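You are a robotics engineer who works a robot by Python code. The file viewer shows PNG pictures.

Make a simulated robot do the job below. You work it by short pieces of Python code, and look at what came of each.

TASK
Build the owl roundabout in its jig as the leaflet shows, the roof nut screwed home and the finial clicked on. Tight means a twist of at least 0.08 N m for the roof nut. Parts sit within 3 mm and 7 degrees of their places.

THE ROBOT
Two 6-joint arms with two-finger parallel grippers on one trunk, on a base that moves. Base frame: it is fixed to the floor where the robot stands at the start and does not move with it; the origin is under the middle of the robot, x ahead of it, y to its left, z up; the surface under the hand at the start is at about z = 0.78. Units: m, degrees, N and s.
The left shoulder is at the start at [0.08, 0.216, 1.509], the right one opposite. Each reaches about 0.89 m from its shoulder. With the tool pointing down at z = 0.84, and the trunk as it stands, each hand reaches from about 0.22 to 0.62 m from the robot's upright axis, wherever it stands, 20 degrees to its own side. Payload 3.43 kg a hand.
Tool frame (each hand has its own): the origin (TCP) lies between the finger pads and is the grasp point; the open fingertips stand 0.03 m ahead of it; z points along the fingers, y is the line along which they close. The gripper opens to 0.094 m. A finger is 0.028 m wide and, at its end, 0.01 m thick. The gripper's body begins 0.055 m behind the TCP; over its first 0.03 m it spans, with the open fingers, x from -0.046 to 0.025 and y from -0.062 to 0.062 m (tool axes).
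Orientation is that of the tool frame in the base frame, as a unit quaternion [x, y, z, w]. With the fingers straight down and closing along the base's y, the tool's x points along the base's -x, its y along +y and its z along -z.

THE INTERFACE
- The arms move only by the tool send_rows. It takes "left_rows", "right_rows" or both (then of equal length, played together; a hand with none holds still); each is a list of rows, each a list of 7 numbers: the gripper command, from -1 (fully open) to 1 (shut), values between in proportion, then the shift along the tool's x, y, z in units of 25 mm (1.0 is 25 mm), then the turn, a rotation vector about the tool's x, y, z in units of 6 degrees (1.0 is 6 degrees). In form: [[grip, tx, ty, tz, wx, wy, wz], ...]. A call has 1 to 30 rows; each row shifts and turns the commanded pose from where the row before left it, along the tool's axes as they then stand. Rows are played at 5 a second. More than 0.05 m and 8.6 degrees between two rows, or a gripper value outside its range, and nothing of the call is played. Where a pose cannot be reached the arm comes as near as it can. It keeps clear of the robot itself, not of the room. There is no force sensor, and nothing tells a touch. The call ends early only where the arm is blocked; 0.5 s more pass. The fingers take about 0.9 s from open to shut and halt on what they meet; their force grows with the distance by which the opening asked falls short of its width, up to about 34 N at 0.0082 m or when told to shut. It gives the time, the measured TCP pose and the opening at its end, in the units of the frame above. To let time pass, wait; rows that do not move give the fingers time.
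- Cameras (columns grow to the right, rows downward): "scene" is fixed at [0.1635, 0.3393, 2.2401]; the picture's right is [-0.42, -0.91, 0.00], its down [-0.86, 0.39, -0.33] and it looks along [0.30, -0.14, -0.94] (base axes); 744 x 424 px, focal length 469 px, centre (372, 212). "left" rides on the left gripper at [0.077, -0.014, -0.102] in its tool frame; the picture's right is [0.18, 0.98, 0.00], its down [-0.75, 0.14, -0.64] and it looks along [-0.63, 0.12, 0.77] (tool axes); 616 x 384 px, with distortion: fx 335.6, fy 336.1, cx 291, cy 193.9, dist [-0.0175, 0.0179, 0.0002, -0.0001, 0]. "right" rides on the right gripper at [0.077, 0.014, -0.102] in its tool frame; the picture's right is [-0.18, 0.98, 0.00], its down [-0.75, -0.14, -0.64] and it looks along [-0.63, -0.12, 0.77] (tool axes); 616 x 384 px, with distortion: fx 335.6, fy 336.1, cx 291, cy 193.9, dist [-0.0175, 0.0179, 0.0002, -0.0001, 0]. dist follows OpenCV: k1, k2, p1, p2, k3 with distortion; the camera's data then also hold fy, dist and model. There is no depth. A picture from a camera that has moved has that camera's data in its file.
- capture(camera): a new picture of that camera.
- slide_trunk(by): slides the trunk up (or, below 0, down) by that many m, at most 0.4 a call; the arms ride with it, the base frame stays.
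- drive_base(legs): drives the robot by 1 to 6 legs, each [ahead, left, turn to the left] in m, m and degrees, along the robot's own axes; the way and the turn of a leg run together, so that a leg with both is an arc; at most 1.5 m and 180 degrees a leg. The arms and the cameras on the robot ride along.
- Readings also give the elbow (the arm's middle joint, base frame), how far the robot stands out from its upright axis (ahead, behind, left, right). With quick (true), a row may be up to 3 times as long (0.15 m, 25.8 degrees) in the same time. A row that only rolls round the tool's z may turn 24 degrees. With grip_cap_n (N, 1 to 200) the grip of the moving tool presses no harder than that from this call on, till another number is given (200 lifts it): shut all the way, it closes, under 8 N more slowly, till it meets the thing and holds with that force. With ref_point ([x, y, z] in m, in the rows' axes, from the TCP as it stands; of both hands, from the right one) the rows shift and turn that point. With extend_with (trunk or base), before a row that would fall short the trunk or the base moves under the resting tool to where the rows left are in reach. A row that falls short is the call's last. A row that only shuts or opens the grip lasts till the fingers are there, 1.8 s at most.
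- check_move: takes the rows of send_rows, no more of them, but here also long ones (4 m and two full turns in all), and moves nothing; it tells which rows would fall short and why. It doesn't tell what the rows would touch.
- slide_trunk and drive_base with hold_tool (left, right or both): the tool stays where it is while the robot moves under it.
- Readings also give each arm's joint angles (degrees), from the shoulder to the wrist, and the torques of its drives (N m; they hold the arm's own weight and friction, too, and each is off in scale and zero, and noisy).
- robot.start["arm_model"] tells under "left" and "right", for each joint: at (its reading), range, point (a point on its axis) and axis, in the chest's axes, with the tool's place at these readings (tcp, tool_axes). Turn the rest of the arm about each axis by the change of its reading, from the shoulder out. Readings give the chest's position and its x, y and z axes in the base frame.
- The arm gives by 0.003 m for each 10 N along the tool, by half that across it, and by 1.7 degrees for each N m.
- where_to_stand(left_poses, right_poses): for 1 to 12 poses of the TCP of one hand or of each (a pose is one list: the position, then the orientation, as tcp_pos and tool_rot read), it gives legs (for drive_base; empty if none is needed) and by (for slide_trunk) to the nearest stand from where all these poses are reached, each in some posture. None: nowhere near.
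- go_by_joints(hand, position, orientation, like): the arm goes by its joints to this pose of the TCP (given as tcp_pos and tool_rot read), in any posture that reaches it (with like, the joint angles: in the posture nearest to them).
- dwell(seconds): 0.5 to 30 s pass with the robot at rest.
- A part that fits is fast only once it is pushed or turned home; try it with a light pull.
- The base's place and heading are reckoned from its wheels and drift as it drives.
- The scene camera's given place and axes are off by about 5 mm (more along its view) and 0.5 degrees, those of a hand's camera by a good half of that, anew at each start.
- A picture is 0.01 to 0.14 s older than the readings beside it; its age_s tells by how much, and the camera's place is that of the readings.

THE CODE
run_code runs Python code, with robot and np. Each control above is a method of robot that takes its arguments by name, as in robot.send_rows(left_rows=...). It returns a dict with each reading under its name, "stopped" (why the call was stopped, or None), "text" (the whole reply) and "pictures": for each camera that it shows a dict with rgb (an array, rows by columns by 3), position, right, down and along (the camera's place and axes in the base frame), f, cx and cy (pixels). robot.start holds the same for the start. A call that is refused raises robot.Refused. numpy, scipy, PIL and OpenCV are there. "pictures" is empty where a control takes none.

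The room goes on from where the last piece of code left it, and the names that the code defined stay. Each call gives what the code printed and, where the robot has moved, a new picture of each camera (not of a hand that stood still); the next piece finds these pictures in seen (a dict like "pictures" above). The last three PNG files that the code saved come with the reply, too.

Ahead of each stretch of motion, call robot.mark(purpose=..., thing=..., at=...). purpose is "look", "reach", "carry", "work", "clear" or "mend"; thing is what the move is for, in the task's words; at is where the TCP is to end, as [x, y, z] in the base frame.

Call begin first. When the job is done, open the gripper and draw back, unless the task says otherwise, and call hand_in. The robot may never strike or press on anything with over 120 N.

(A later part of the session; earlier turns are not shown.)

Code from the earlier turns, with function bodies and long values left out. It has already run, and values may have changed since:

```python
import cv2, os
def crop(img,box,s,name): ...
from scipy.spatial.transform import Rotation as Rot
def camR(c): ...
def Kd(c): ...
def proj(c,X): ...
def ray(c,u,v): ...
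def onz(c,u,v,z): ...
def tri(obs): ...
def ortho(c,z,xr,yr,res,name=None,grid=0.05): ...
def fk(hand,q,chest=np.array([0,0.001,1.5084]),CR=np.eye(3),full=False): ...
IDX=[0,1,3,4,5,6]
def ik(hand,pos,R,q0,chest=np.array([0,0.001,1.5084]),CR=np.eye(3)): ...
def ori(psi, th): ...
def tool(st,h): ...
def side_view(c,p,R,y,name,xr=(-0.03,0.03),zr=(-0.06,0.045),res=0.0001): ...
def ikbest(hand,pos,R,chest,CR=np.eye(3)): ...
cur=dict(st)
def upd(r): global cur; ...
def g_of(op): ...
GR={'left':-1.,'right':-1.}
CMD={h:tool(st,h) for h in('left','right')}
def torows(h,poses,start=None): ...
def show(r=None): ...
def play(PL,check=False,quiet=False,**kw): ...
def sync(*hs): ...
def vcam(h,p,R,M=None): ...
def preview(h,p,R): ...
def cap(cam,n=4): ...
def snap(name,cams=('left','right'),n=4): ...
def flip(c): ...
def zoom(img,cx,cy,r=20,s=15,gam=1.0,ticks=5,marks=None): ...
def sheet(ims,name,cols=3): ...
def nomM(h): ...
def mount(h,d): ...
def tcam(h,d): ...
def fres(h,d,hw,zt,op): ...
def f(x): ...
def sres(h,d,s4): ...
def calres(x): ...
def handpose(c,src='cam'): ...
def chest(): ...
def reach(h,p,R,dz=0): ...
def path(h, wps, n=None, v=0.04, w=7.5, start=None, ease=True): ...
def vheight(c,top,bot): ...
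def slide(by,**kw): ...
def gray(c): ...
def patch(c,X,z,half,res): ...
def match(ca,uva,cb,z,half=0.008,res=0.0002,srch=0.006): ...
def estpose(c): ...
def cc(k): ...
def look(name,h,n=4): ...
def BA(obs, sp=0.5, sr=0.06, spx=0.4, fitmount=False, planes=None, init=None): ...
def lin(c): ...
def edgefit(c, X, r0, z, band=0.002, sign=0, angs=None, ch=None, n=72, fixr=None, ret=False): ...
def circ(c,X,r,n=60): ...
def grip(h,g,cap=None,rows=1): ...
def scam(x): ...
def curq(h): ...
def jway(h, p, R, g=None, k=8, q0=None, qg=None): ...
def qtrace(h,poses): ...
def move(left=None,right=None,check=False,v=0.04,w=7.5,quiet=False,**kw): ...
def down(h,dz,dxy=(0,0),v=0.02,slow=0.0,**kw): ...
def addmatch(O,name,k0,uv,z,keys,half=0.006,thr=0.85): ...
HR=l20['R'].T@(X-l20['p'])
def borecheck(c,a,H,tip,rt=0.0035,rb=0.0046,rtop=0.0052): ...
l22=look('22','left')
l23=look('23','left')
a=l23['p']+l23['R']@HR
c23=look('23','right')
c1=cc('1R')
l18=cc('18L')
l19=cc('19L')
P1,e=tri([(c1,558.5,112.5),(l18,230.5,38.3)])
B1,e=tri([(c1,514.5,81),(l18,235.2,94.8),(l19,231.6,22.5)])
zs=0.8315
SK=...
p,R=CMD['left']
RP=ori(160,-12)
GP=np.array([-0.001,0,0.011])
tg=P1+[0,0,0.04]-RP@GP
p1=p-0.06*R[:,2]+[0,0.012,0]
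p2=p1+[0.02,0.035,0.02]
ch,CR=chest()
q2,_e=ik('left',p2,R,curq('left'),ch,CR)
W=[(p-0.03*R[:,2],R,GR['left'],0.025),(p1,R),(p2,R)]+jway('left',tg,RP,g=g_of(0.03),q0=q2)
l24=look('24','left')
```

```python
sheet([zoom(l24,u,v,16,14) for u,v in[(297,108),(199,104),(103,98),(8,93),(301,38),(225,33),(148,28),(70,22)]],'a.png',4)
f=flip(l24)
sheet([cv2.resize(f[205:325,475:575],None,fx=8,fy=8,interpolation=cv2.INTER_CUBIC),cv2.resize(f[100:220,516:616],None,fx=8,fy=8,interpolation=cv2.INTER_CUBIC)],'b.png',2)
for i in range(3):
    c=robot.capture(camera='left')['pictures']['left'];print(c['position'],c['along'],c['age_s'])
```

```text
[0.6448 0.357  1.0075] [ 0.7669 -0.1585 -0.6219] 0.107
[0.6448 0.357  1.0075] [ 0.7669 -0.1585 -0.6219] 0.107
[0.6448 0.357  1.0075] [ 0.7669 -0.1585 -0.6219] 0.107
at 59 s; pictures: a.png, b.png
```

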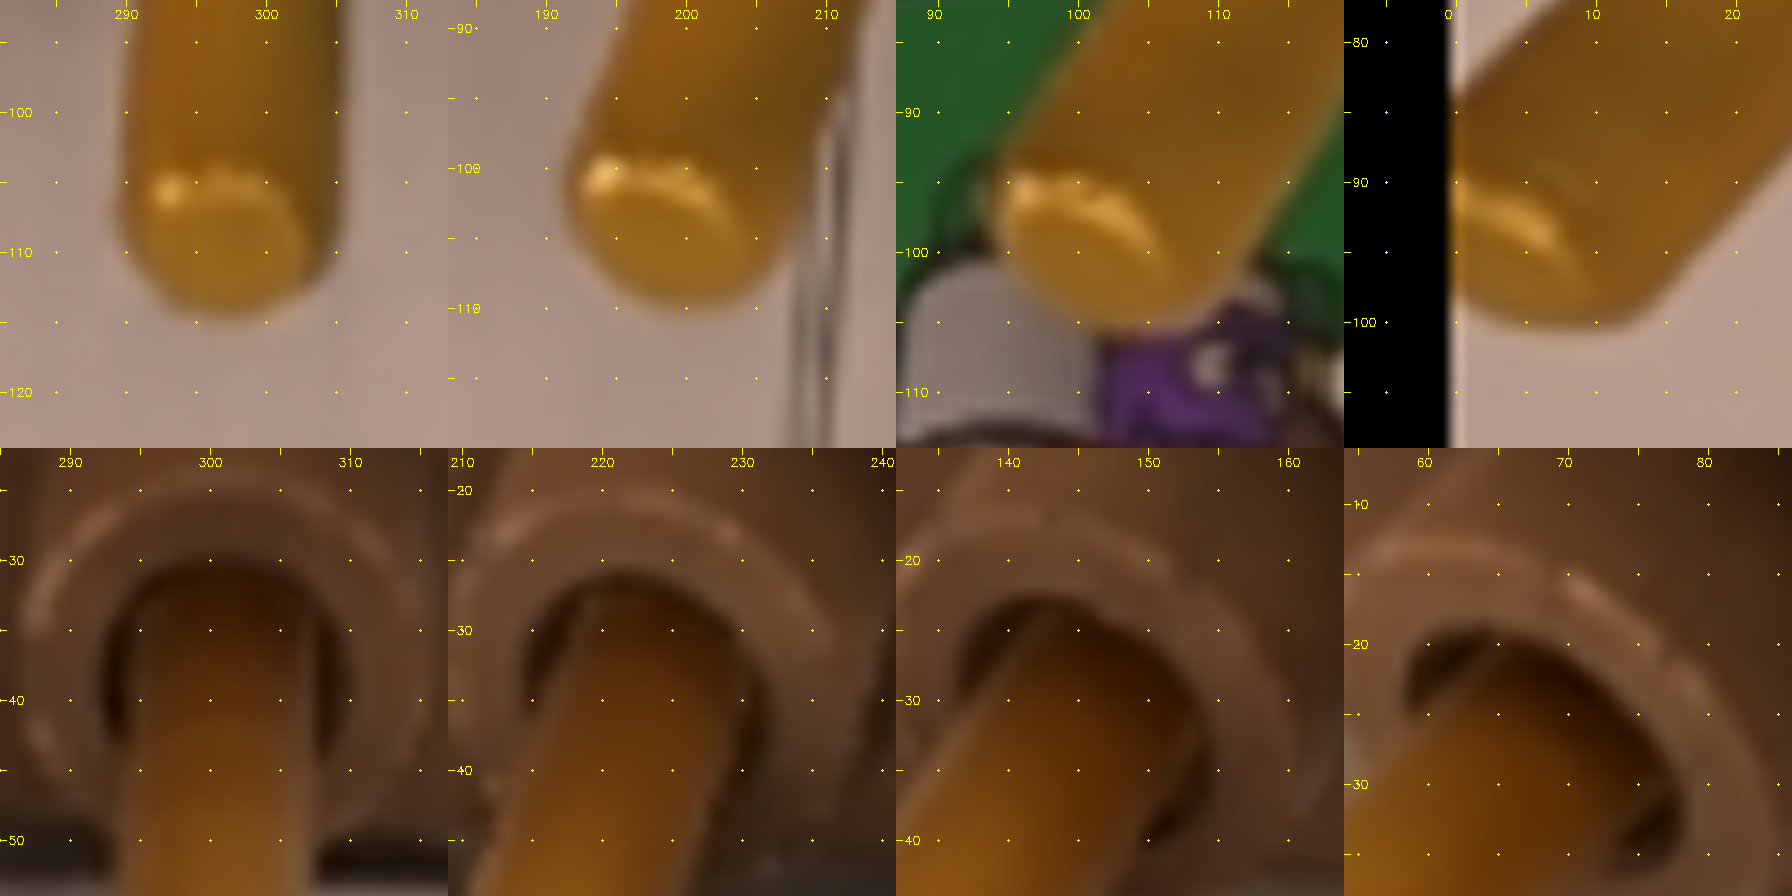

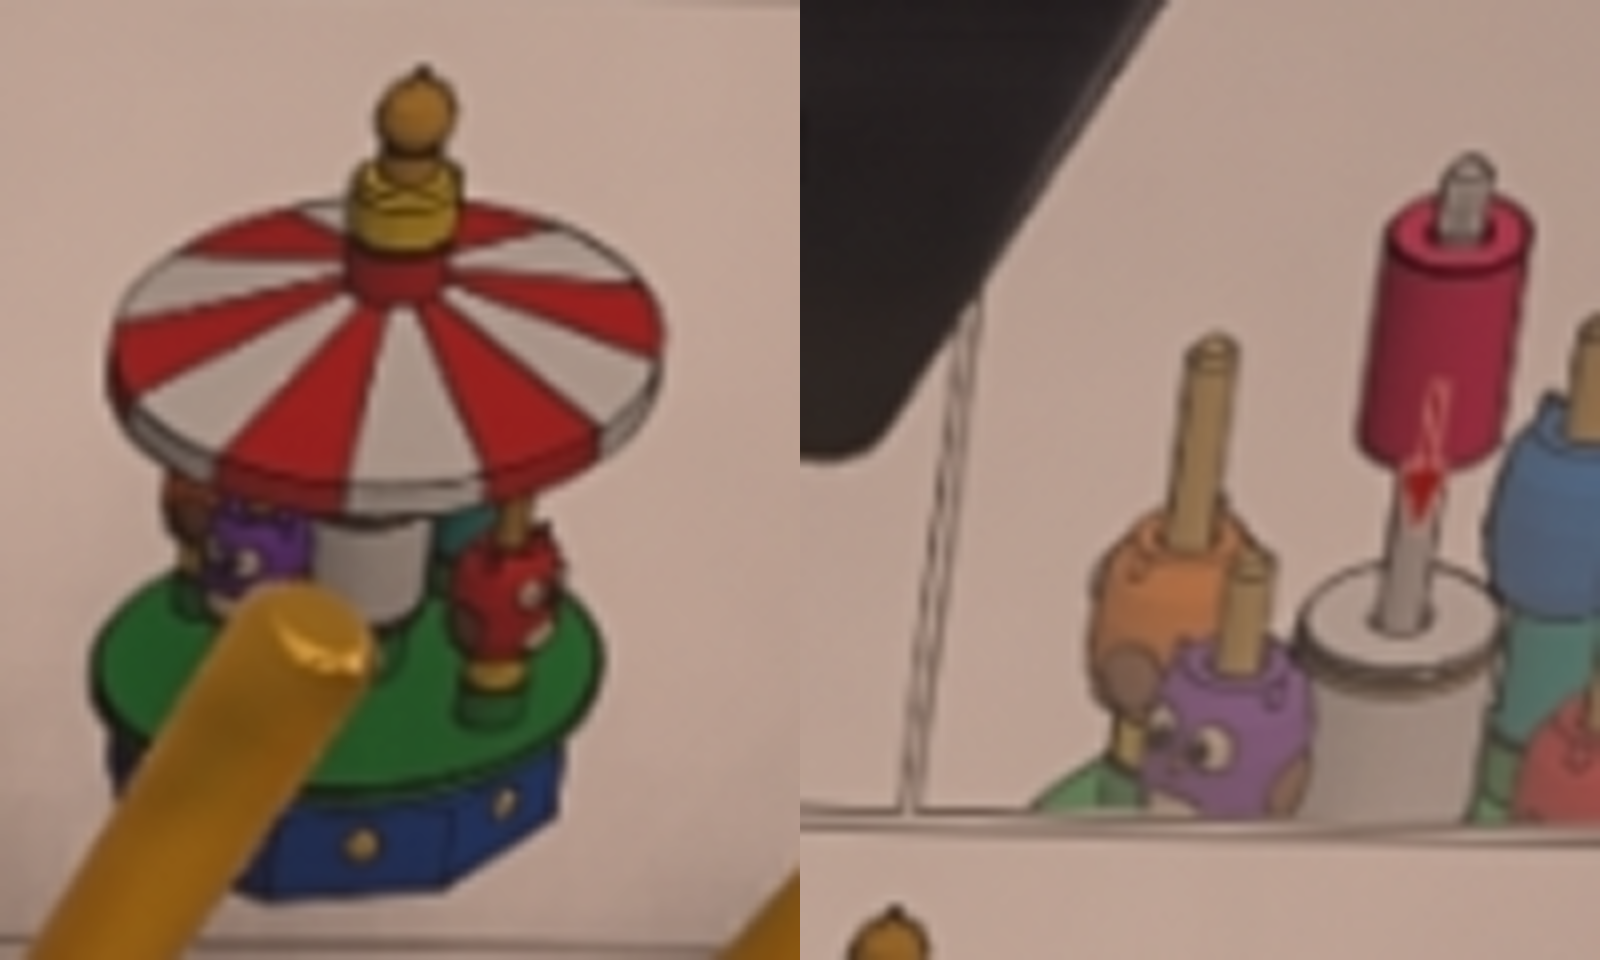

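```python
O3={'t1':{'1R':(558.5,112.5),'18L':(230.5,38.3),'24L':(297.2,109.8)},'t2':{'1R':(496.3,122),'24L':(198.9,105)},'t4':{'1R':(383,139.7),'24L':(4.5,96)},
'b1':{'1R':(514.5,81),'18L':(235.2,94.8),'19L':(231.6,22.5),'24L':(301.3,38.3)},'b2':{'1R':(466,89.3),'18L':(273,38.3),'24L':(223,34.3)},'b4':{'1R':(369.5,105),'24L':(68.5,28)}}
res3,C3,_c=BA(O3,sp=0.8,sr=0.1,planes=[['t1','t2','t4'],['b1','b2','b4']])
PT_={1:res3['t1'],2:res3['t2'],3:onz(C3['24L'],101.7,100.7,res3['t2'][2]),4:res3['t4']};print(PT_)
P1=onz(l24,297.2,109.8,res3['t1'][2]);print(P1)
tg=(P1+res3['t1'])/2-RP@GP
robot.mark(purpose='reach',thing='pole',at=list(tg))
move(left=[(tg+[0,0,0.015],RP),(tg,RP,GR['left'],0.01)],v=0.02)
l25=look('25','left')
sheet([zoom(l25,293,130,60,8,marks=[proj(l25,res3['t1']),proj(l25,res3['b1'])])],'a.png',1)
```

```text
t1 [0.742  0.3353 0.8729] sd [0.6 0.5 0.9] {'1R': (-0.5, 0.5), '18L': (-0.1, 0.4), '24L': (-0.0, -0.3)}
t2 [0.7331 0.2881 0.8726] sd [0.6 0.6 0.9] {'1R': (0.5, 0.3), '24L': (-0.3, -0.1)}
t4 [0.7151 0.1944 0.8726] sd [0.6 0.8 0.9] {'1R': (0.2, -0.0), '24L': (-0.1, 0.1)}
b1 [0.742  0.3355 0.8035] sd [0.6 0.5 1.2] {'1R': (0.8, -0.2), '18L': (-0.0, -0.4), '19L': (-0.0, -0.0), '24L': (-0.2, -0.1)}
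b2 [0.7327 0.2887 0.8037] sd [0.6 0.6 1.2] {'1R': (-0.7, -0.4), '18L': (0.1, -0.1), '24L': (0.5, 0.1)}
b4 [0.7149 0.1945 0.8036] sd [0.6 0.9 1.1] {'1R': (-0.2, -0.2), '24L': (0.1, 0.0)}
18L [ 0.47  0.38 -0.38 -0.05 -0.01  0.01]
19L [ 0.21  0.01  0.04 -0.   -0.    0.  ]
1R [ 0.31  0.6   0.66  0.08  0.02 -0.03]
24L [-1.21 -1.15 -0.28 -0.02 -0.02  0.03]
{1: array([0.742 , 0.3353, 0.8729]), 2: array([0.7331, 0.2881, 0.8726]), 3: array([0.7241, 0.2413, 0.8726]), 4: array([0.7151, 0.1944, 0.8726])}
[0.7435 0.3364 0.8729]
left tcp [0.7397 0.3378 0.8813] err mm [ 0.   0.8 -2.2] deg [ 0.02 -0.02 -0.04] open 0.0297 q [-12.8, 29.1, 0.0, 55.3, -0.7, -72.5, 3.5] tau [0.77, 19.39, -0.66, 6.21, -0.14, 0.34, -0.24]
right tcp [0.3979 0.0797 0.9736] err mm [ 0.6 -0.6 -0.7] deg [ 0.06  0.12 -0.02] open 0.0484 q [34.3, -15.5, 0.0, 117.4, 46.5, -109.0, 88.1] tau [-1.26, 3.4, -0.64, 6.72, 0.8, 0.03, -0.06]
t 60.0 stopped None chest [0.1033, 0.3627, 1.448] base [0.1044, 0.3621, -10.9]
25L est-cmd mm [-0.1  0.3 -1.6] cam/tcp/fk [array([ 0.4, -1.1,  1.4]), array([ 0.1,  0.6, -0.6]), array([-0.5,  0.5, -0.8])]
at 60 s; pictures: scene, left, a.png
```

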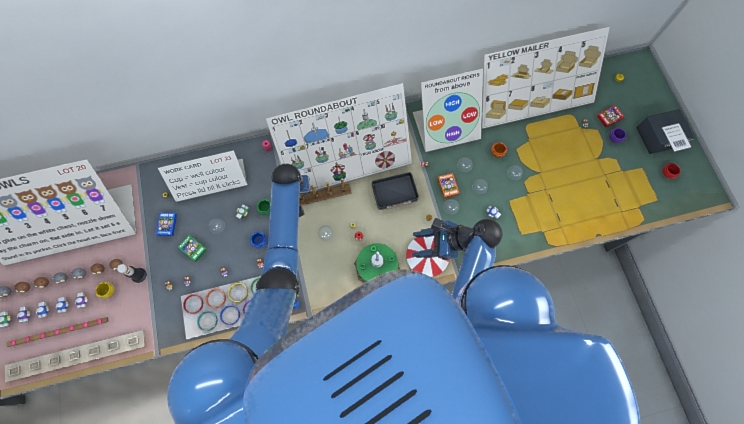

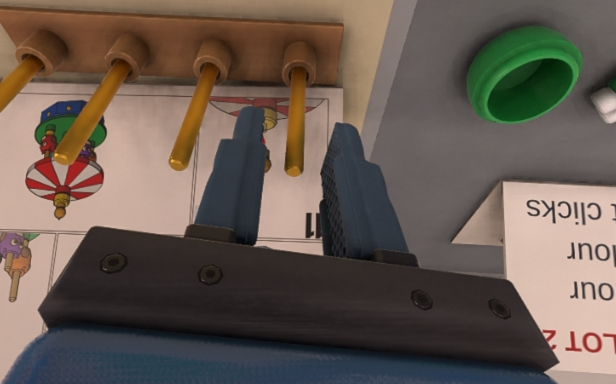

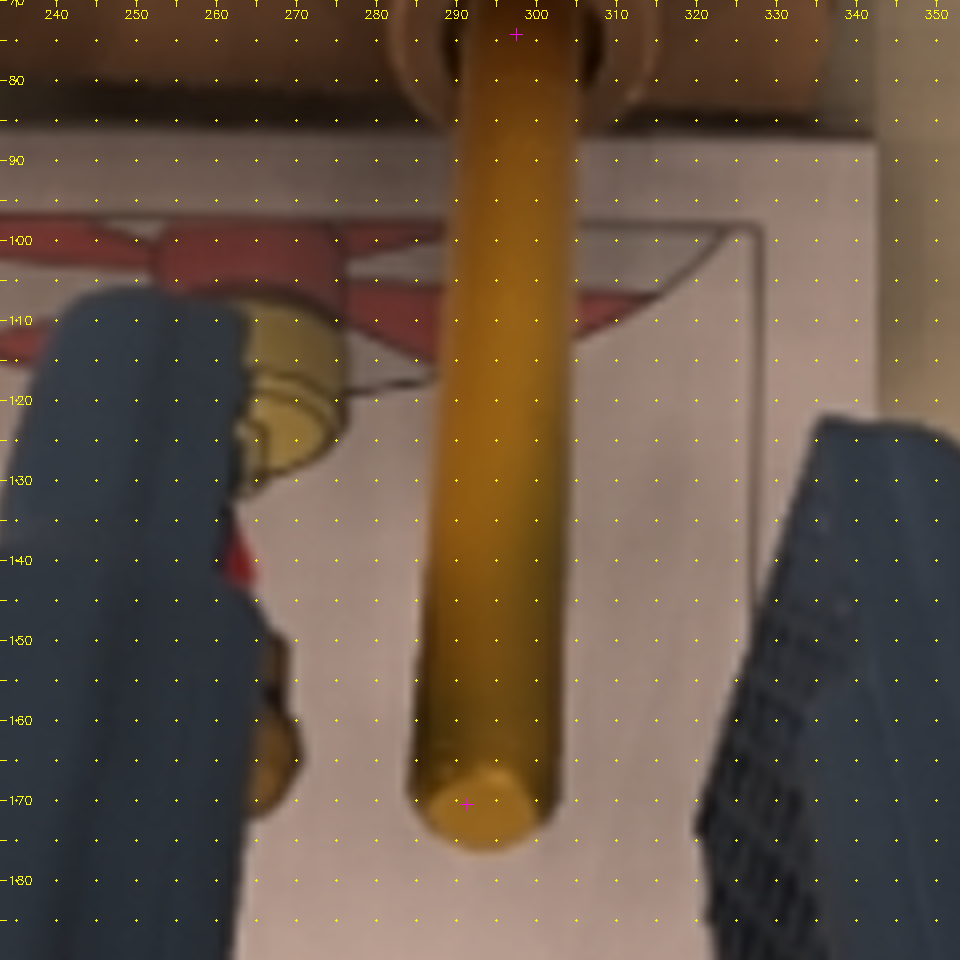

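```python
grip('left',1.0,cap=30)
l26=look('26','left')
assert 0.003<cur['left_opening']<0.0095
def pole_in_hand(c,uv_top,ztop,base):
    T=onz(c,*uv_top,ztop);t=c['R'].T@(T-c['p']);b=c['R'].T@(base-c['p']);print('top',t,'base',b)
    t[1]=0;b[1]=0;return t,(b-t)/np.linalg.norm(b-t)
PTOP,PAX=pole_in_hand(l25,(293.3,171.4),0.8728,onz(l25,298.3,75.5,0.8036));print(PAX,l25['R'].T@[0,0,-1])
PAX=l25['R'].T@[0,0,-1];PAX[1]=0;PL=0.094
def polepose(S,gap,R): return S+[0,0,gap]-R@(PTOP+PL*PAX)
RN=ori(140,-12);p0,R0_=CMD['left']
tg=polepose(SK['N'],0.007,RN);print(tg)
robot.mark(purpose='carry',thing='pole',at=list(tg))
move(left=[(p0+[0,0,0.035],R0_,1,0.015),(p0+[-0.04,0,0.075],R0_),(tg+[0.07,0.095,0.018],ori(148,-12)),(tg+[0.005,0.045,0.015],RN,1,0.03),(tg+[0,0.008,0.008],RN,1,0.02),(tg,RN,1,0.006)])
l27=look('27','left');c27=look('27','right')
def polecheck(c,S,name='a.png'):
    b=c['p']+c['R']@(PTOP+PL*PAX);print('pole end',b,'socket',S)
    u=proj(c,S)[0]+[0,8]
    sheet([zoom(c,*u,30,14,gam=0.8,marks=[circ(c,S,0.005),circ(c,b+[0,0,0.001],0.00375)]),zoom(c,*u,30,14,gam=0.8)],name,2)
polecheck(l27,SK['N']);
sheet([zoom(c27,*proj(c27,SK['N'])[0],30,14,gam=0.8,marks=[circ(c27,SK['N'],0.005),circ(c27,l27['p']+l27['R']@(PTOP+PL*PAX)+[0,0,0.001],0.00375)]),zoom(c27,*proj(c27,SK['N'])[0],30,14,gam=0.8)],'b.png',2)
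```

```text
left tcp [0.7399 0.3375 0.8816] err mm [ 0.3  0.3 -0.3] deg [ 0.18 -0.02  0.04] open 0.0064 q [-12.8, 29.2, 0.0, 55.2, -0.7, -72.6, 3.5] tau [0.65, 19.02, -1.15, 6.33, -0.22, 0.16, -0.11]
right tcp [0.3978 0.0797 0.9736] err mm [ 0.5 -0.6 -0.7] deg [ 0.06  0.12 -0.02] open 0.0484 q [34.3, -15.5, 0.0, 117.4, 46.5, -109.0, 88.1] tau [-1.67, 3.68, 0.12, 6.33, 0.77, 0.05, -0.11]
t 61.2 stopped None chest [0.1032, 0.3627, 1.448] base [0.1044, 0.3621, -10.9]
26L est-cmd mm [ 0.2 -0.3  0.3] cam/tcp/fk [array([ 0.4, -1.2,  1.3]), array([ 0.1,  0.6, -0.6]), array([-0.5,  0.6, -0.7])]
top [-0.0014 -0.0001  0.0096] base [ 0.0128 -0.0001  0.0773]
[0.2054 0.     0.9787] [0.2066 0.0011 0.9784]
[0.3844 0.2147 0.9421]
left tcp [0.3857 0.2136 0.941 ] err mm [ 1.3 -1.1 -1.1] deg [-0.01 -0.21  0.26] open 0.0064 q [-57.2, -1.1, 0.0, 107.9, -5.8, -96.1, 27.0] tau [0.58, 8.33, -0.88, 6.18, -0.15, 0.28, -0.12]
right tcp [0.3978 0.0798 0.9736] err mm [ 0.5 -0.5 -0.7] deg [ 0.06  0.12 -0.02] open 0.0484 q [34.3, -15.5, 0.0, 117.4, 46.5, -109.0, 88.1] tau [-1.21, 3.86, -0.54, 6.49, 0.74, 0.08, -0.08]
t 65.1 stopped None chest [0.1032, 0.3628, 1.448] base [0.1044, 0.3621, -10.9]
27L est-cmd mm [ 0.5 -1.9 -1. ] cam/tcp/fk [array([-0.6, -1.3,  0.1]), array([ 0.8,  0.8, -0.1]), array([-0.3,  0.5, -0. ])]
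27R est-cmd mm [-0.3  0.1  0.1] cam/tcp/fk [array([0.1, 0.4, 1.2]), array([ 0.8, -0.6, -0.8]), array([-1. ,  0.2, -0.4])]
pole end [0.3879 0.2106 0.838 ] socket [0.3871 0.2124 0.832 ]
at 65 s; pictures: scene, left, a.png, b.png
```

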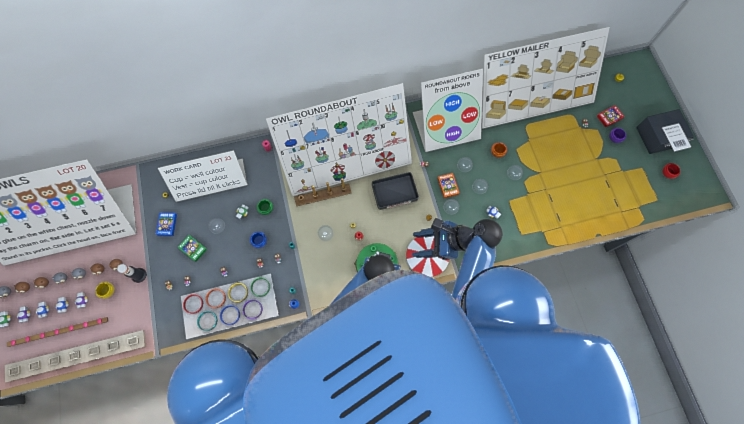

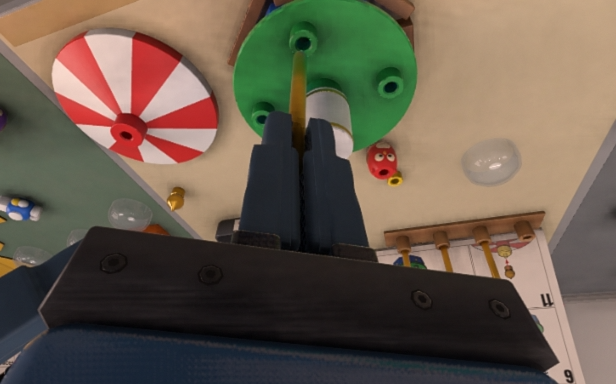

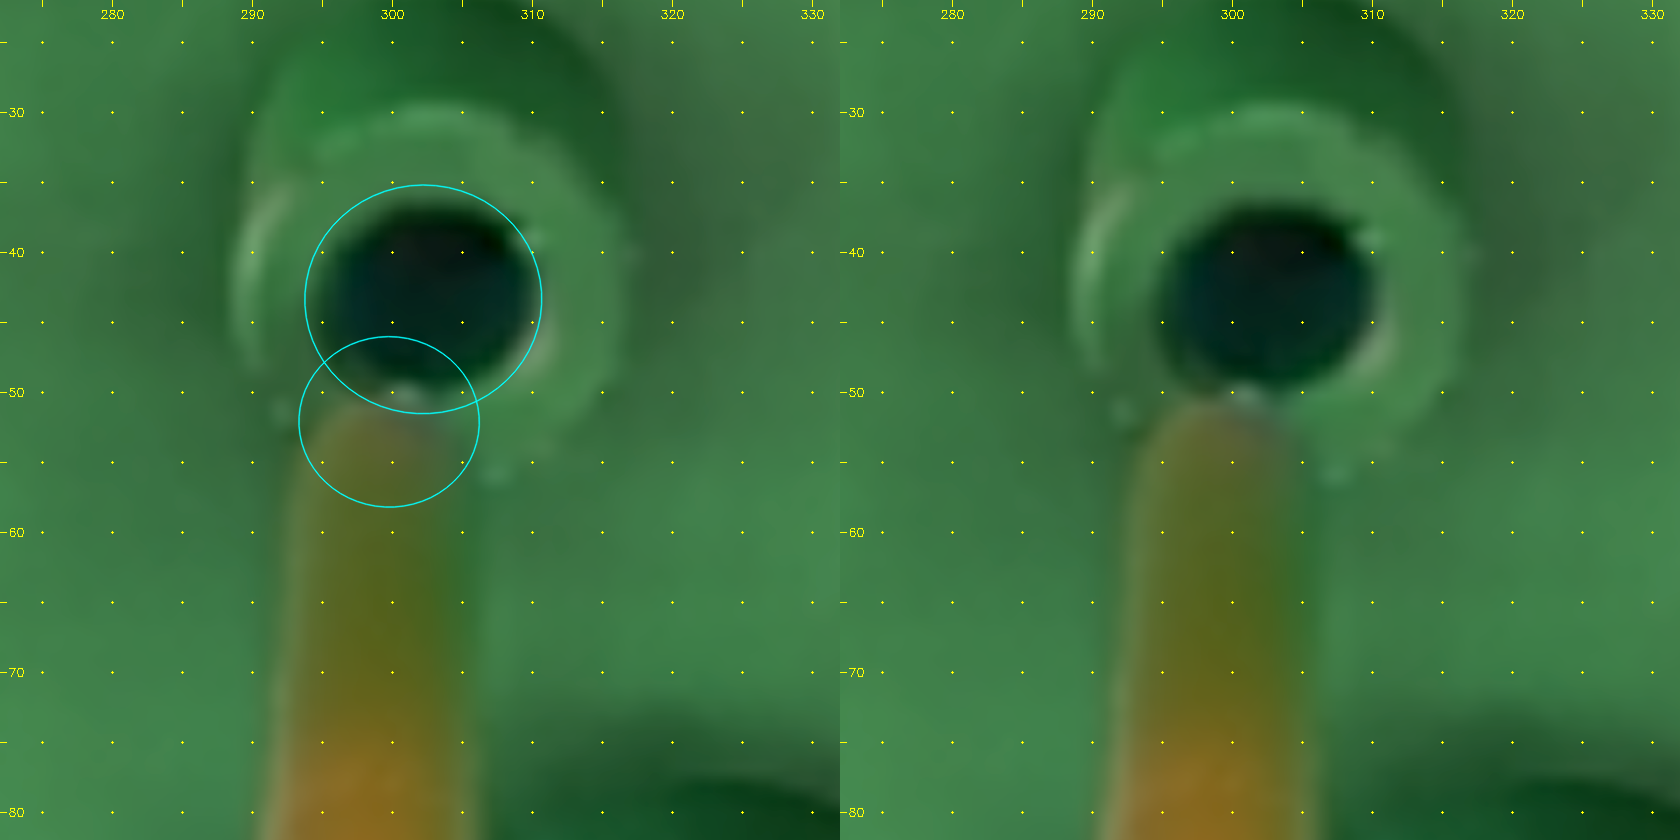

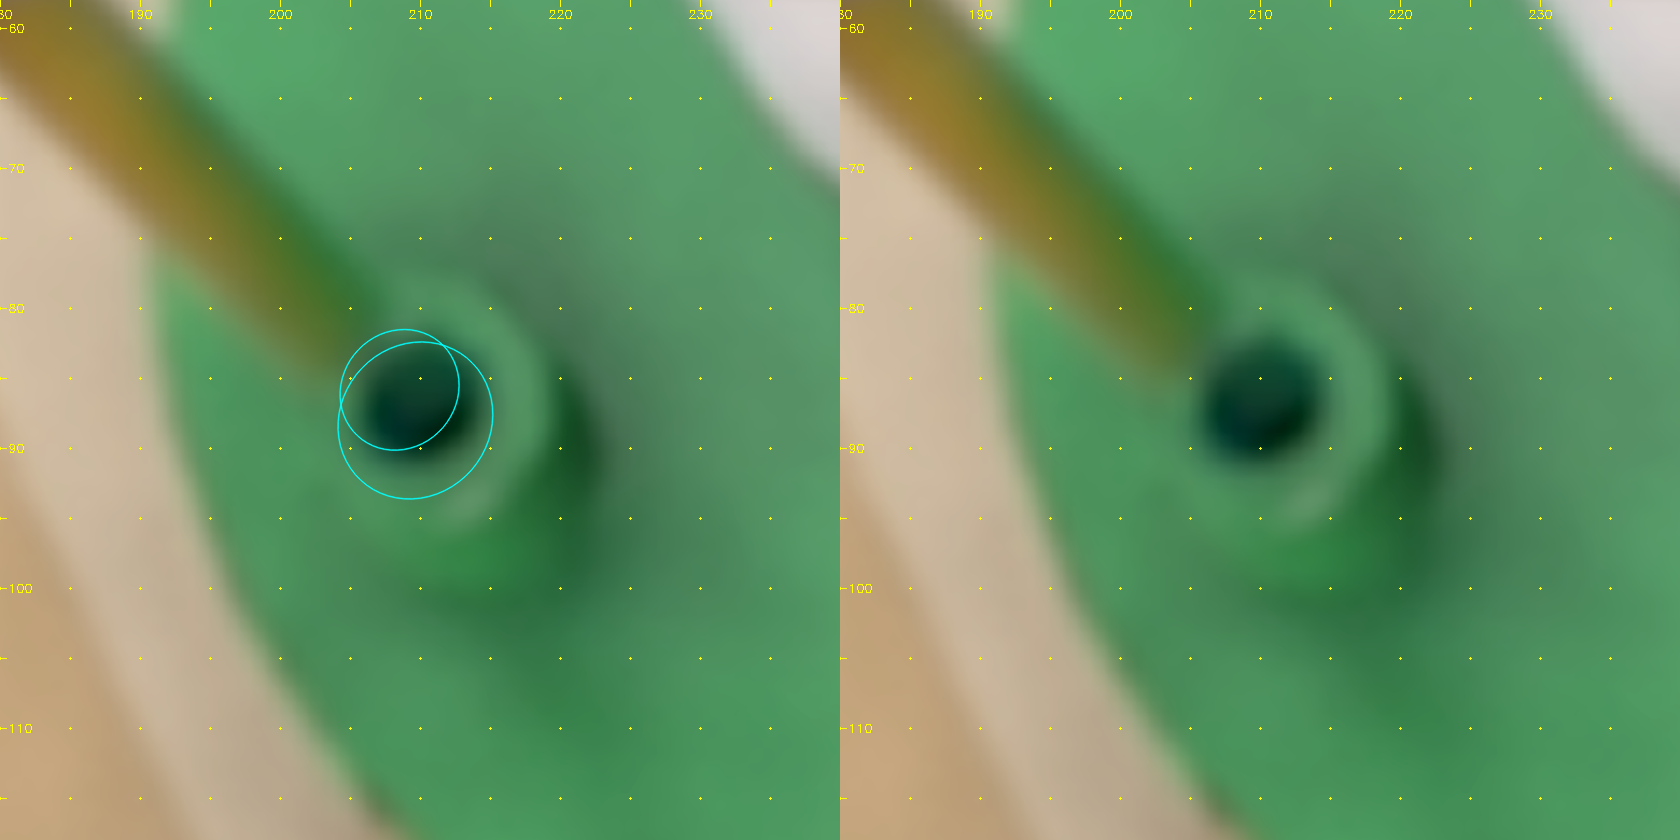

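```python
E,e=tri([(l27,299.2,56.3),(c27,203.3,81)]);S,e2=tri([(l27,302.7,43),(c27,209.9,87.2)]);print(E,e,S,e2,(E-S)*1000)
pt=l27['p']+l27['R']@PTOP;print('top',pt,'len',np.linalg.norm(E-pt)+0.001)
for z in(0.840,0.842,0.844,0.846): print(onz(l27,299.2,56.3,z)-onz(l27,302.7,43,0.832))
```

```text
[0.3868 0.2117 0.8468] [array([1. , 0.7]), array([-0.2,  0.9])] [0.3874 0.2128 0.8316] [array([0.4, 0.3]), array([-0.1,  0.4])] [-0.6759 -1.1473 15.2414]
top [0.3875 0.2106 0.932 ] len 0.08612501188479244
[ 0.0025 -0.0034  0.008 ]
[ 0.0015 -0.0028  0.01  ]
[ 0.0005 -0.0023  0.012 ]
[-0.0005 -0.0017  0.014 ]
at 65 s; pictures: none, as the robot has not moved
```

```python
PL=0.088
robot.mark(purpose='carry',thing='pole',at=list(CMD['left'][0]-[0,0,0.025]))
p,R=CMD['left']
move(left=[(p+[0,0.0017,-0.005],R),(p+[0,0.0017,-0.0105],R)],v=0.005)
l28=look('28','left');c28=look('28','right')
polecheck(l28,SK['N'])
sheet([zoom(c28,*proj(c28,SK['N'])[0],30,14,gam=0.8)],'b.png',1)
```

```text
left tcp [0.3854 0.2151 0.9321] err mm [0.5 0.6 1.5] deg [-0.02 -0.04 -0.01] open 0.0064 q [-57.1, -1.7, 0.0, 106.7, -5.7, -94.3, 27.1] tau [1.11, 9.51, -1.31, 6.41, -0.21, 0.07, -0.2]
right tcp [0.3978 0.0797 0.9736] err mm [ 0.8 -0.7 -0.8] deg [ 0.07  0.13 -0.01] open 0.0484 q [34.3, -15.5, 0.0, 117.4, 46.5, -109.0, 88.1] tau [-1.02, 3.45, -0.33, 6.67, 0.77, 0.08, -0.09]
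t 66.3 stopped None chest [0.1032, 0.3627, 1.448] base [0.1044, 0.3621, -10.9]
28L est-cmd mm [0.  0.1 0.7] cam/tcp/fk [array([ 0.2, -1.3, -0.4]), array([0.5, 0.5, 0.8]), array([-0.8,  0.8, -0.4])]
28R est-cmd mm [ 0.  -0.1 -0. ] cam/tcp/fk [array([0.2, 0.4, 1.2]), array([ 0.8, -0.6, -0.7]), array([-1. ,  0.2, -0.4])]
pole end [0.3879 0.2124 0.8342] socket [0.3871 0.2124 0.832 ]
at 66 s; pictures: scene, left, a.png, b.png
```

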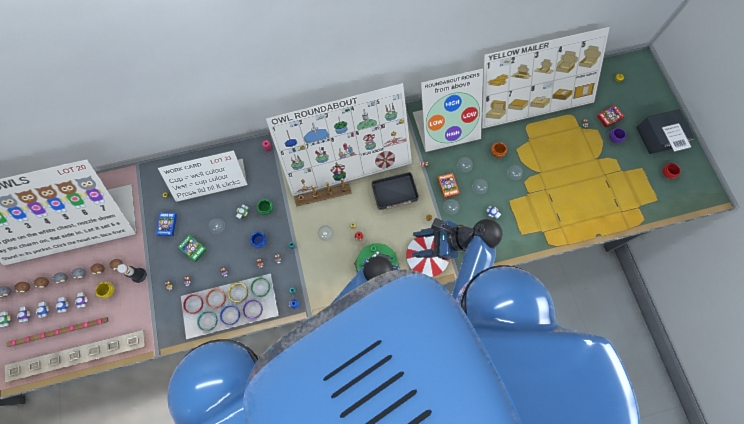

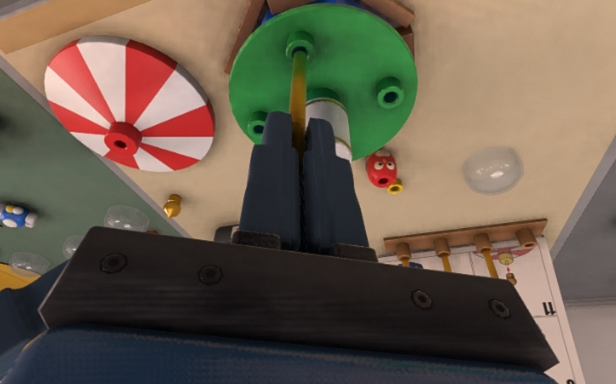

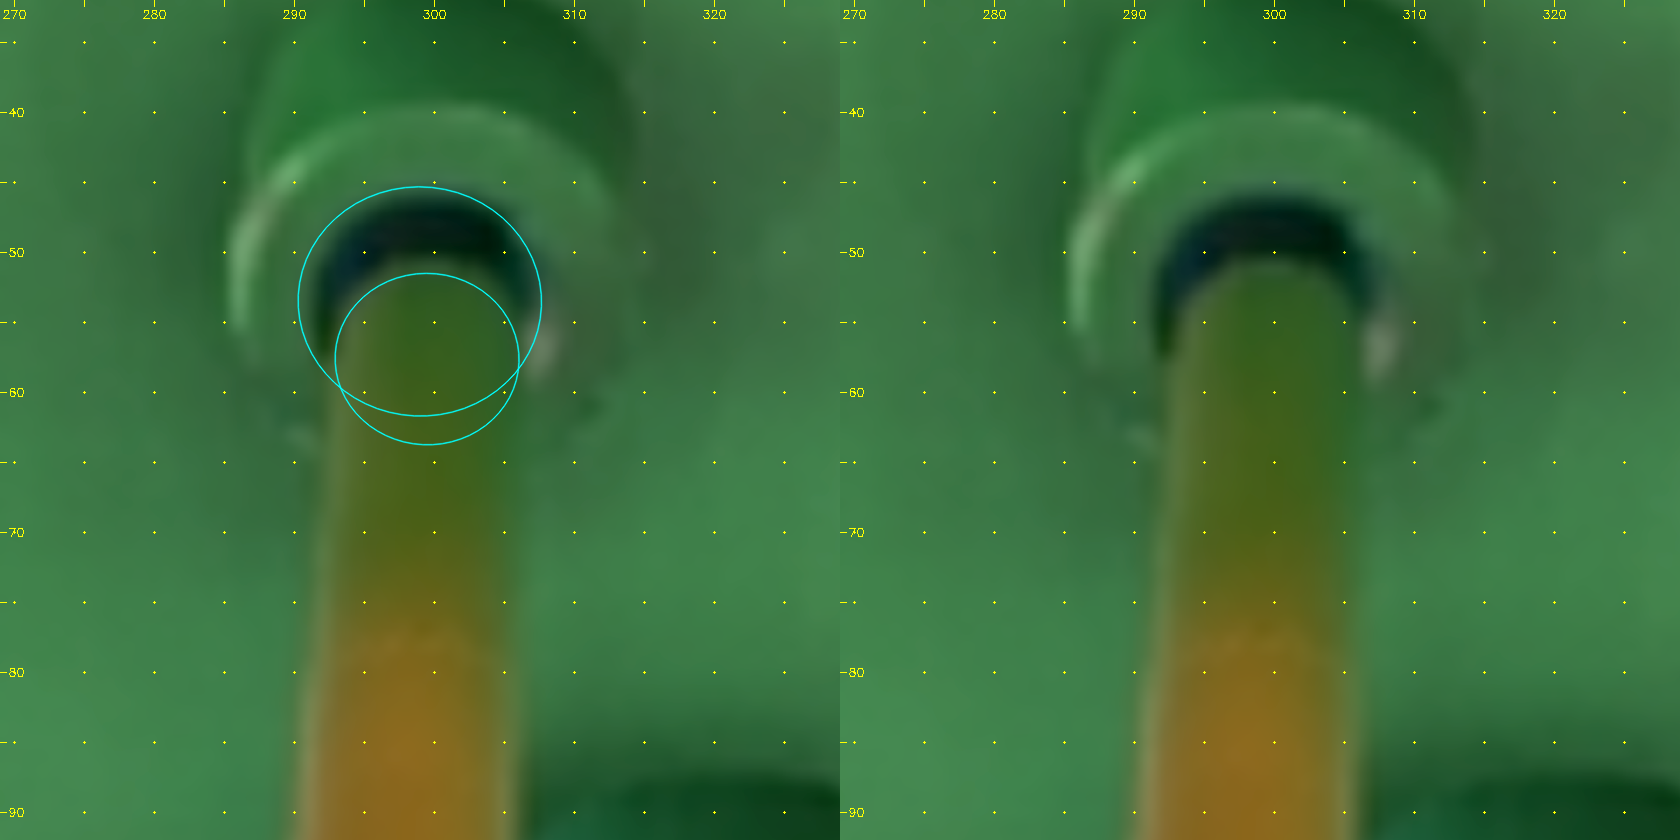

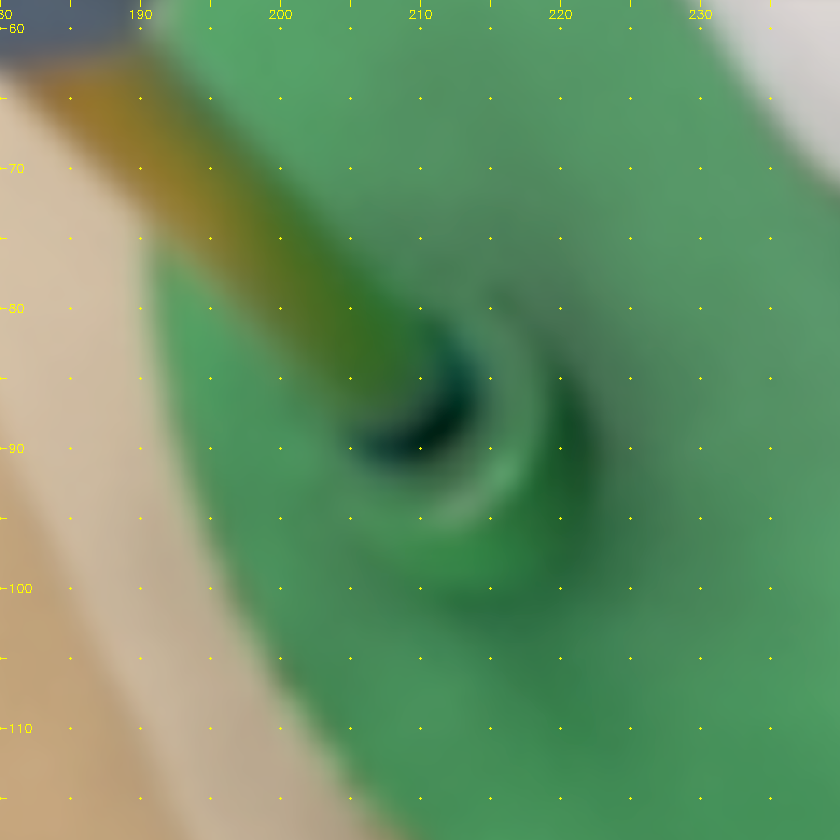

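```python
def jac(h,pt=None):
    ch,CR=chest();q=curq(h);p0,R0=fk(h,q,ch,CR);J=[]
    loc=np.zeros(3) if pt is None else pt
    for i in IDX:
        q2=q.copy();q2[i]+=0.01;p,R=fk(h,q2,ch,CR);J.append(np.r_[(p+R@loc-p0-R0@loc),Rot.from_matrix(R@R0.T).as_rotvec()]/np.radians(0.01))
    return np.array(J)
def tau(h): return np.array(cur[h+'_joint torques'])[IDX]
def force(h,t0,pt=None):
    J=jac(h,pt)[:,:3];W=1/np.array([.5,.7,.35,.1,.12,.06]);d=tau(h)-t0
    Fv=np.linalg.lstsq(J*W[:,None],d*W,rcond=None)[0];fz=(J[:,2]*W)@(d*W)/((J[:,2]*W)@(J[:,2]*W))
    return 'hand pushes with',Fv.round(1),'z only',round(fz,1)
t0=tau('left')
robot.mark(purpose='work',thing='pole',at=list(CMD['left'][0]-[0,0,0.018]))
p,R=CMD['left']
move(left=[(p+[0,0,-0.018],R)],v=0.004)
print(force('left',t0,PTOP))
l29=look('29','left');c29=look('29','right')
polecheck(l29,SK['N'])
sheet([zoom(c,260,70,75,5,gam=0.8) for c in(c28,c29)],'b.png',2)
```

```text
left tcp [0.3845 0.2144 0.9147] err mm [-0.4 -0.2  1.4] deg [-0.15  0.01 -0.05] open 0.0064 q [-57.0, -1.9, 0.0, 103.8, -5.6, -91.3, 27.4] tau [0.92, 6.86, -0.75, 5.29, -0.29, 0.34, -0.15]
right tcp [0.3973 0.08   0.9739] err mm [ 0.3 -0.3 -0.4] deg [ 0.02 -0.02 -0.08] open 0.0484 q [34.3, -15.5, 0.0, 117.3, 46.5, -109.0, 88.1] tau [-1.29, 3.14, -0.46, 5.95, 0.82, 0.13, -0.17]
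t 67.8 stopped None chest [0.1016, 0.3625, 1.449] base [0.1044, 0.3621, -10.9]
('hand pushes with', array([ 1.4, -1.4, -5. ]), 'z only', np.float64(-2.9))
29L est-cmd mm [-0.6 -0.3  1.4] cam/tcp/fk [array([ 0.7, -0.5, -0.1]), array([0.2, 0.1, 0.1]), array([-0.9,  0.5,  0. ])]
29R est-cmd mm [-0.8  0.1  0.4] cam/tcp/fk [array([0.5, 0.5, 1. ]), array([ 1.1, -0.4, -0.9]), array([-1.6, -0.1, -0.1])]
pole end [0.3871 0.212  0.8175] socket [0.3871 0.2124 0.832 ]
at 68 s; pictures: scene, left, a.png, b.png
```

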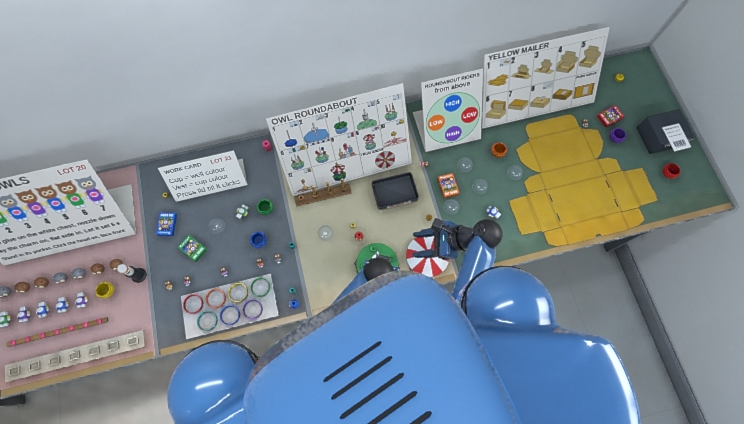

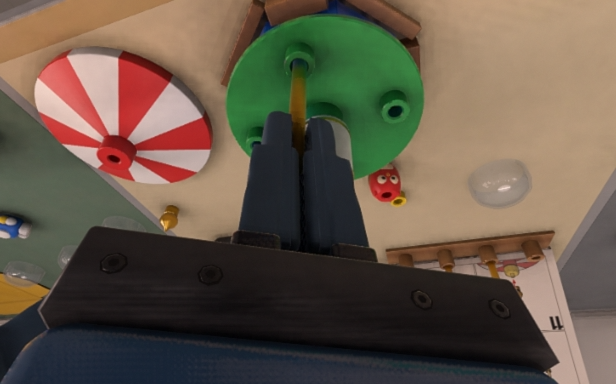

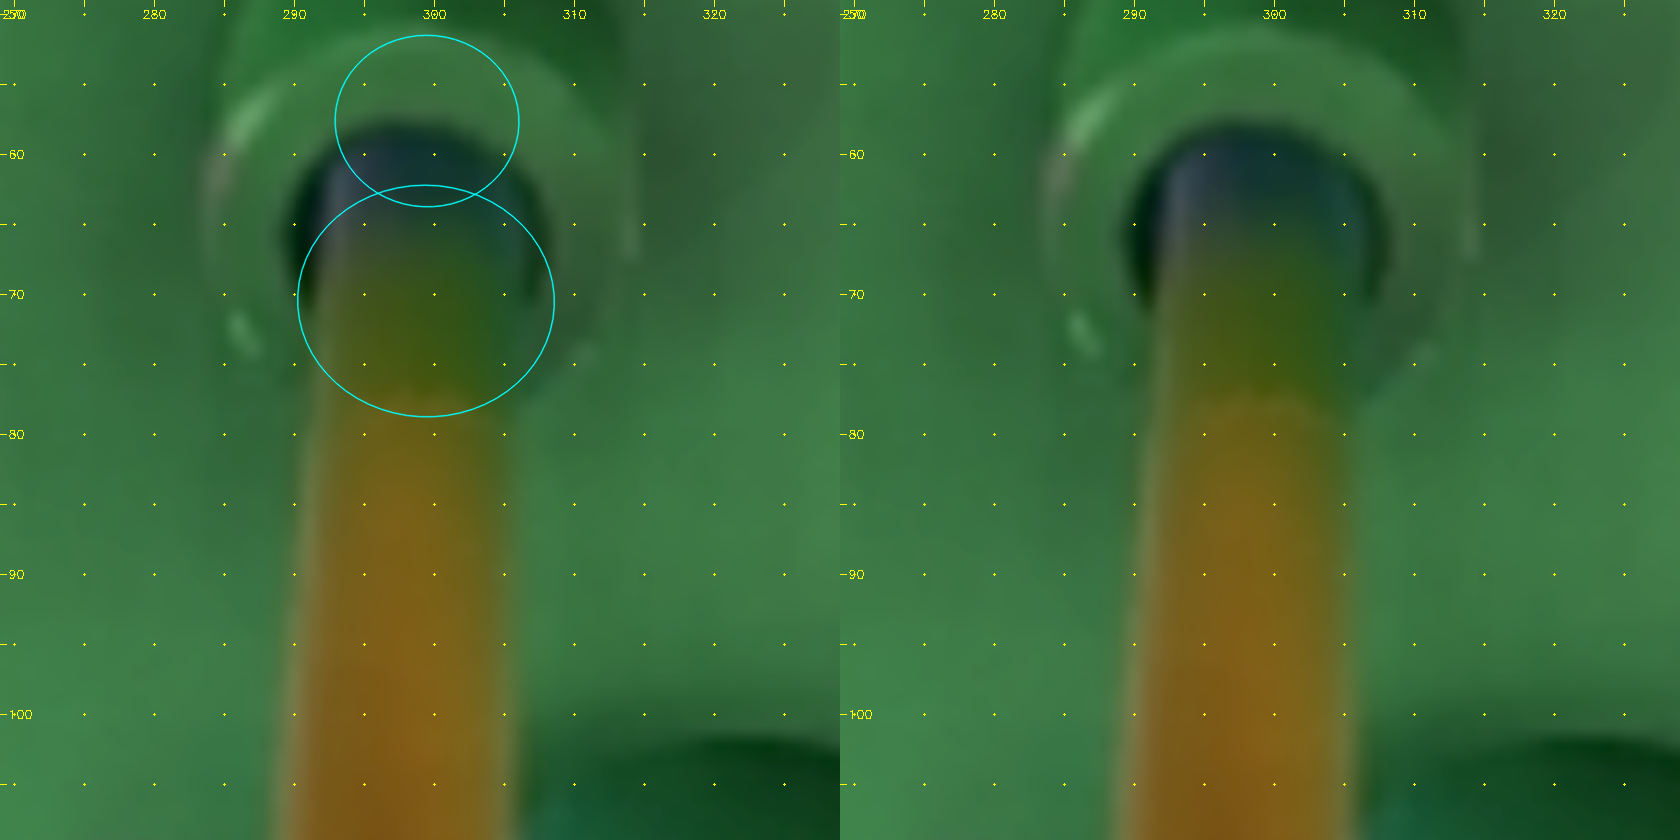

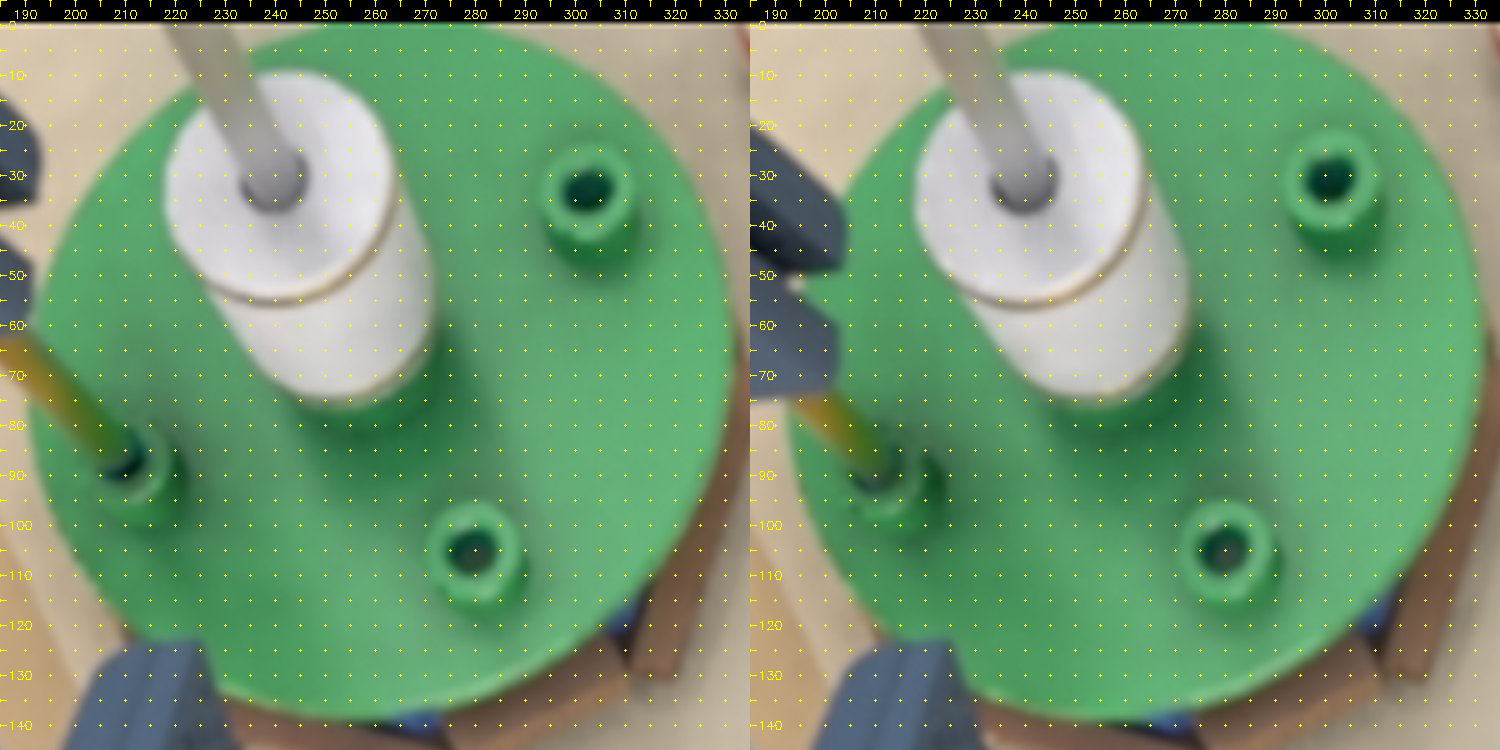

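```python
def sockpix(c,S,z):
    X,r,e=edgefit(c,S,0.008,z,band=0.0015,ch=[0,1,0],sign=-1,angs=np.degrees(np.arctan2(*(c['position']-S)[1::-1]))+np.r_[-100:101:5],fixr=0.0081);return proj(c,X)[0]
p,R=CMD['left']
move(left=[(p+[0,0,-0.005],R)],v=0.002)
print(force('left',t0,PTOP))
l30=look('30','left');c30=look('30','right')
print(l30['p']+l30['R']@(PTOP+PL*PAX))
sheet([zoom(c,299,70,25,14,gam=0.8) for c in(l29,l30)],'a.png',2)
sheet([zoom(c,260,70,75,5,gam=0.8) for c in(c29,c30)],'b.png',2)
```

```text
left tcp [0.3841 0.2147 0.9142] err mm [-0.2  0.4  4.6] deg [-0.28 -0.24  0.05] open 0.0064 q [-57.1, -2.1, 0.0, 103.9, -5.7, -90.8, 27.5] tau [1.93, 4.0, -0.81, 2.3, -0.23, -0.22, -0.25]
right tcp [0.3956 0.0792 0.974 ] err mm [-0.6 -1.2 -0.8] deg [ 0.03  0.03 -0.06] open 0.0484 q [34.3, -15.5, 0.0, 117.3, 46.4, -109.0, 88.0] tau [-1.41, 3.49, -0.15, 6.33, 0.8, 0.03, -0.12]
t 68.8 stopped None chest [0.1013, 0.3628, 1.4491] base [0.1045, 0.3621, -10.9]
('hand pushes with', array([  1.7,  -0.2, -12.5]), 'z only', np.float64(-11.2))
30L est-cmd mm [-0.5 -0.1  4.7] cam/tcp/fk [array([ 0.3, -1. , -0.1]), array([ 0.4,  0.5, -0.1]), array([-0.7,  0.5,  0.2])]
30R est-cmd mm [-1.1 -0.7 -0.3] cam/tcp/fk [array([ 0.3, -0.1,  0.3]), array([ 0.5, -0.5, -0.5]), array([-0.8,  0.6,  0.2])]
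[0.3869 0.2114 0.8173]
at 69 s; pictures: scene, a.png, b.png
```

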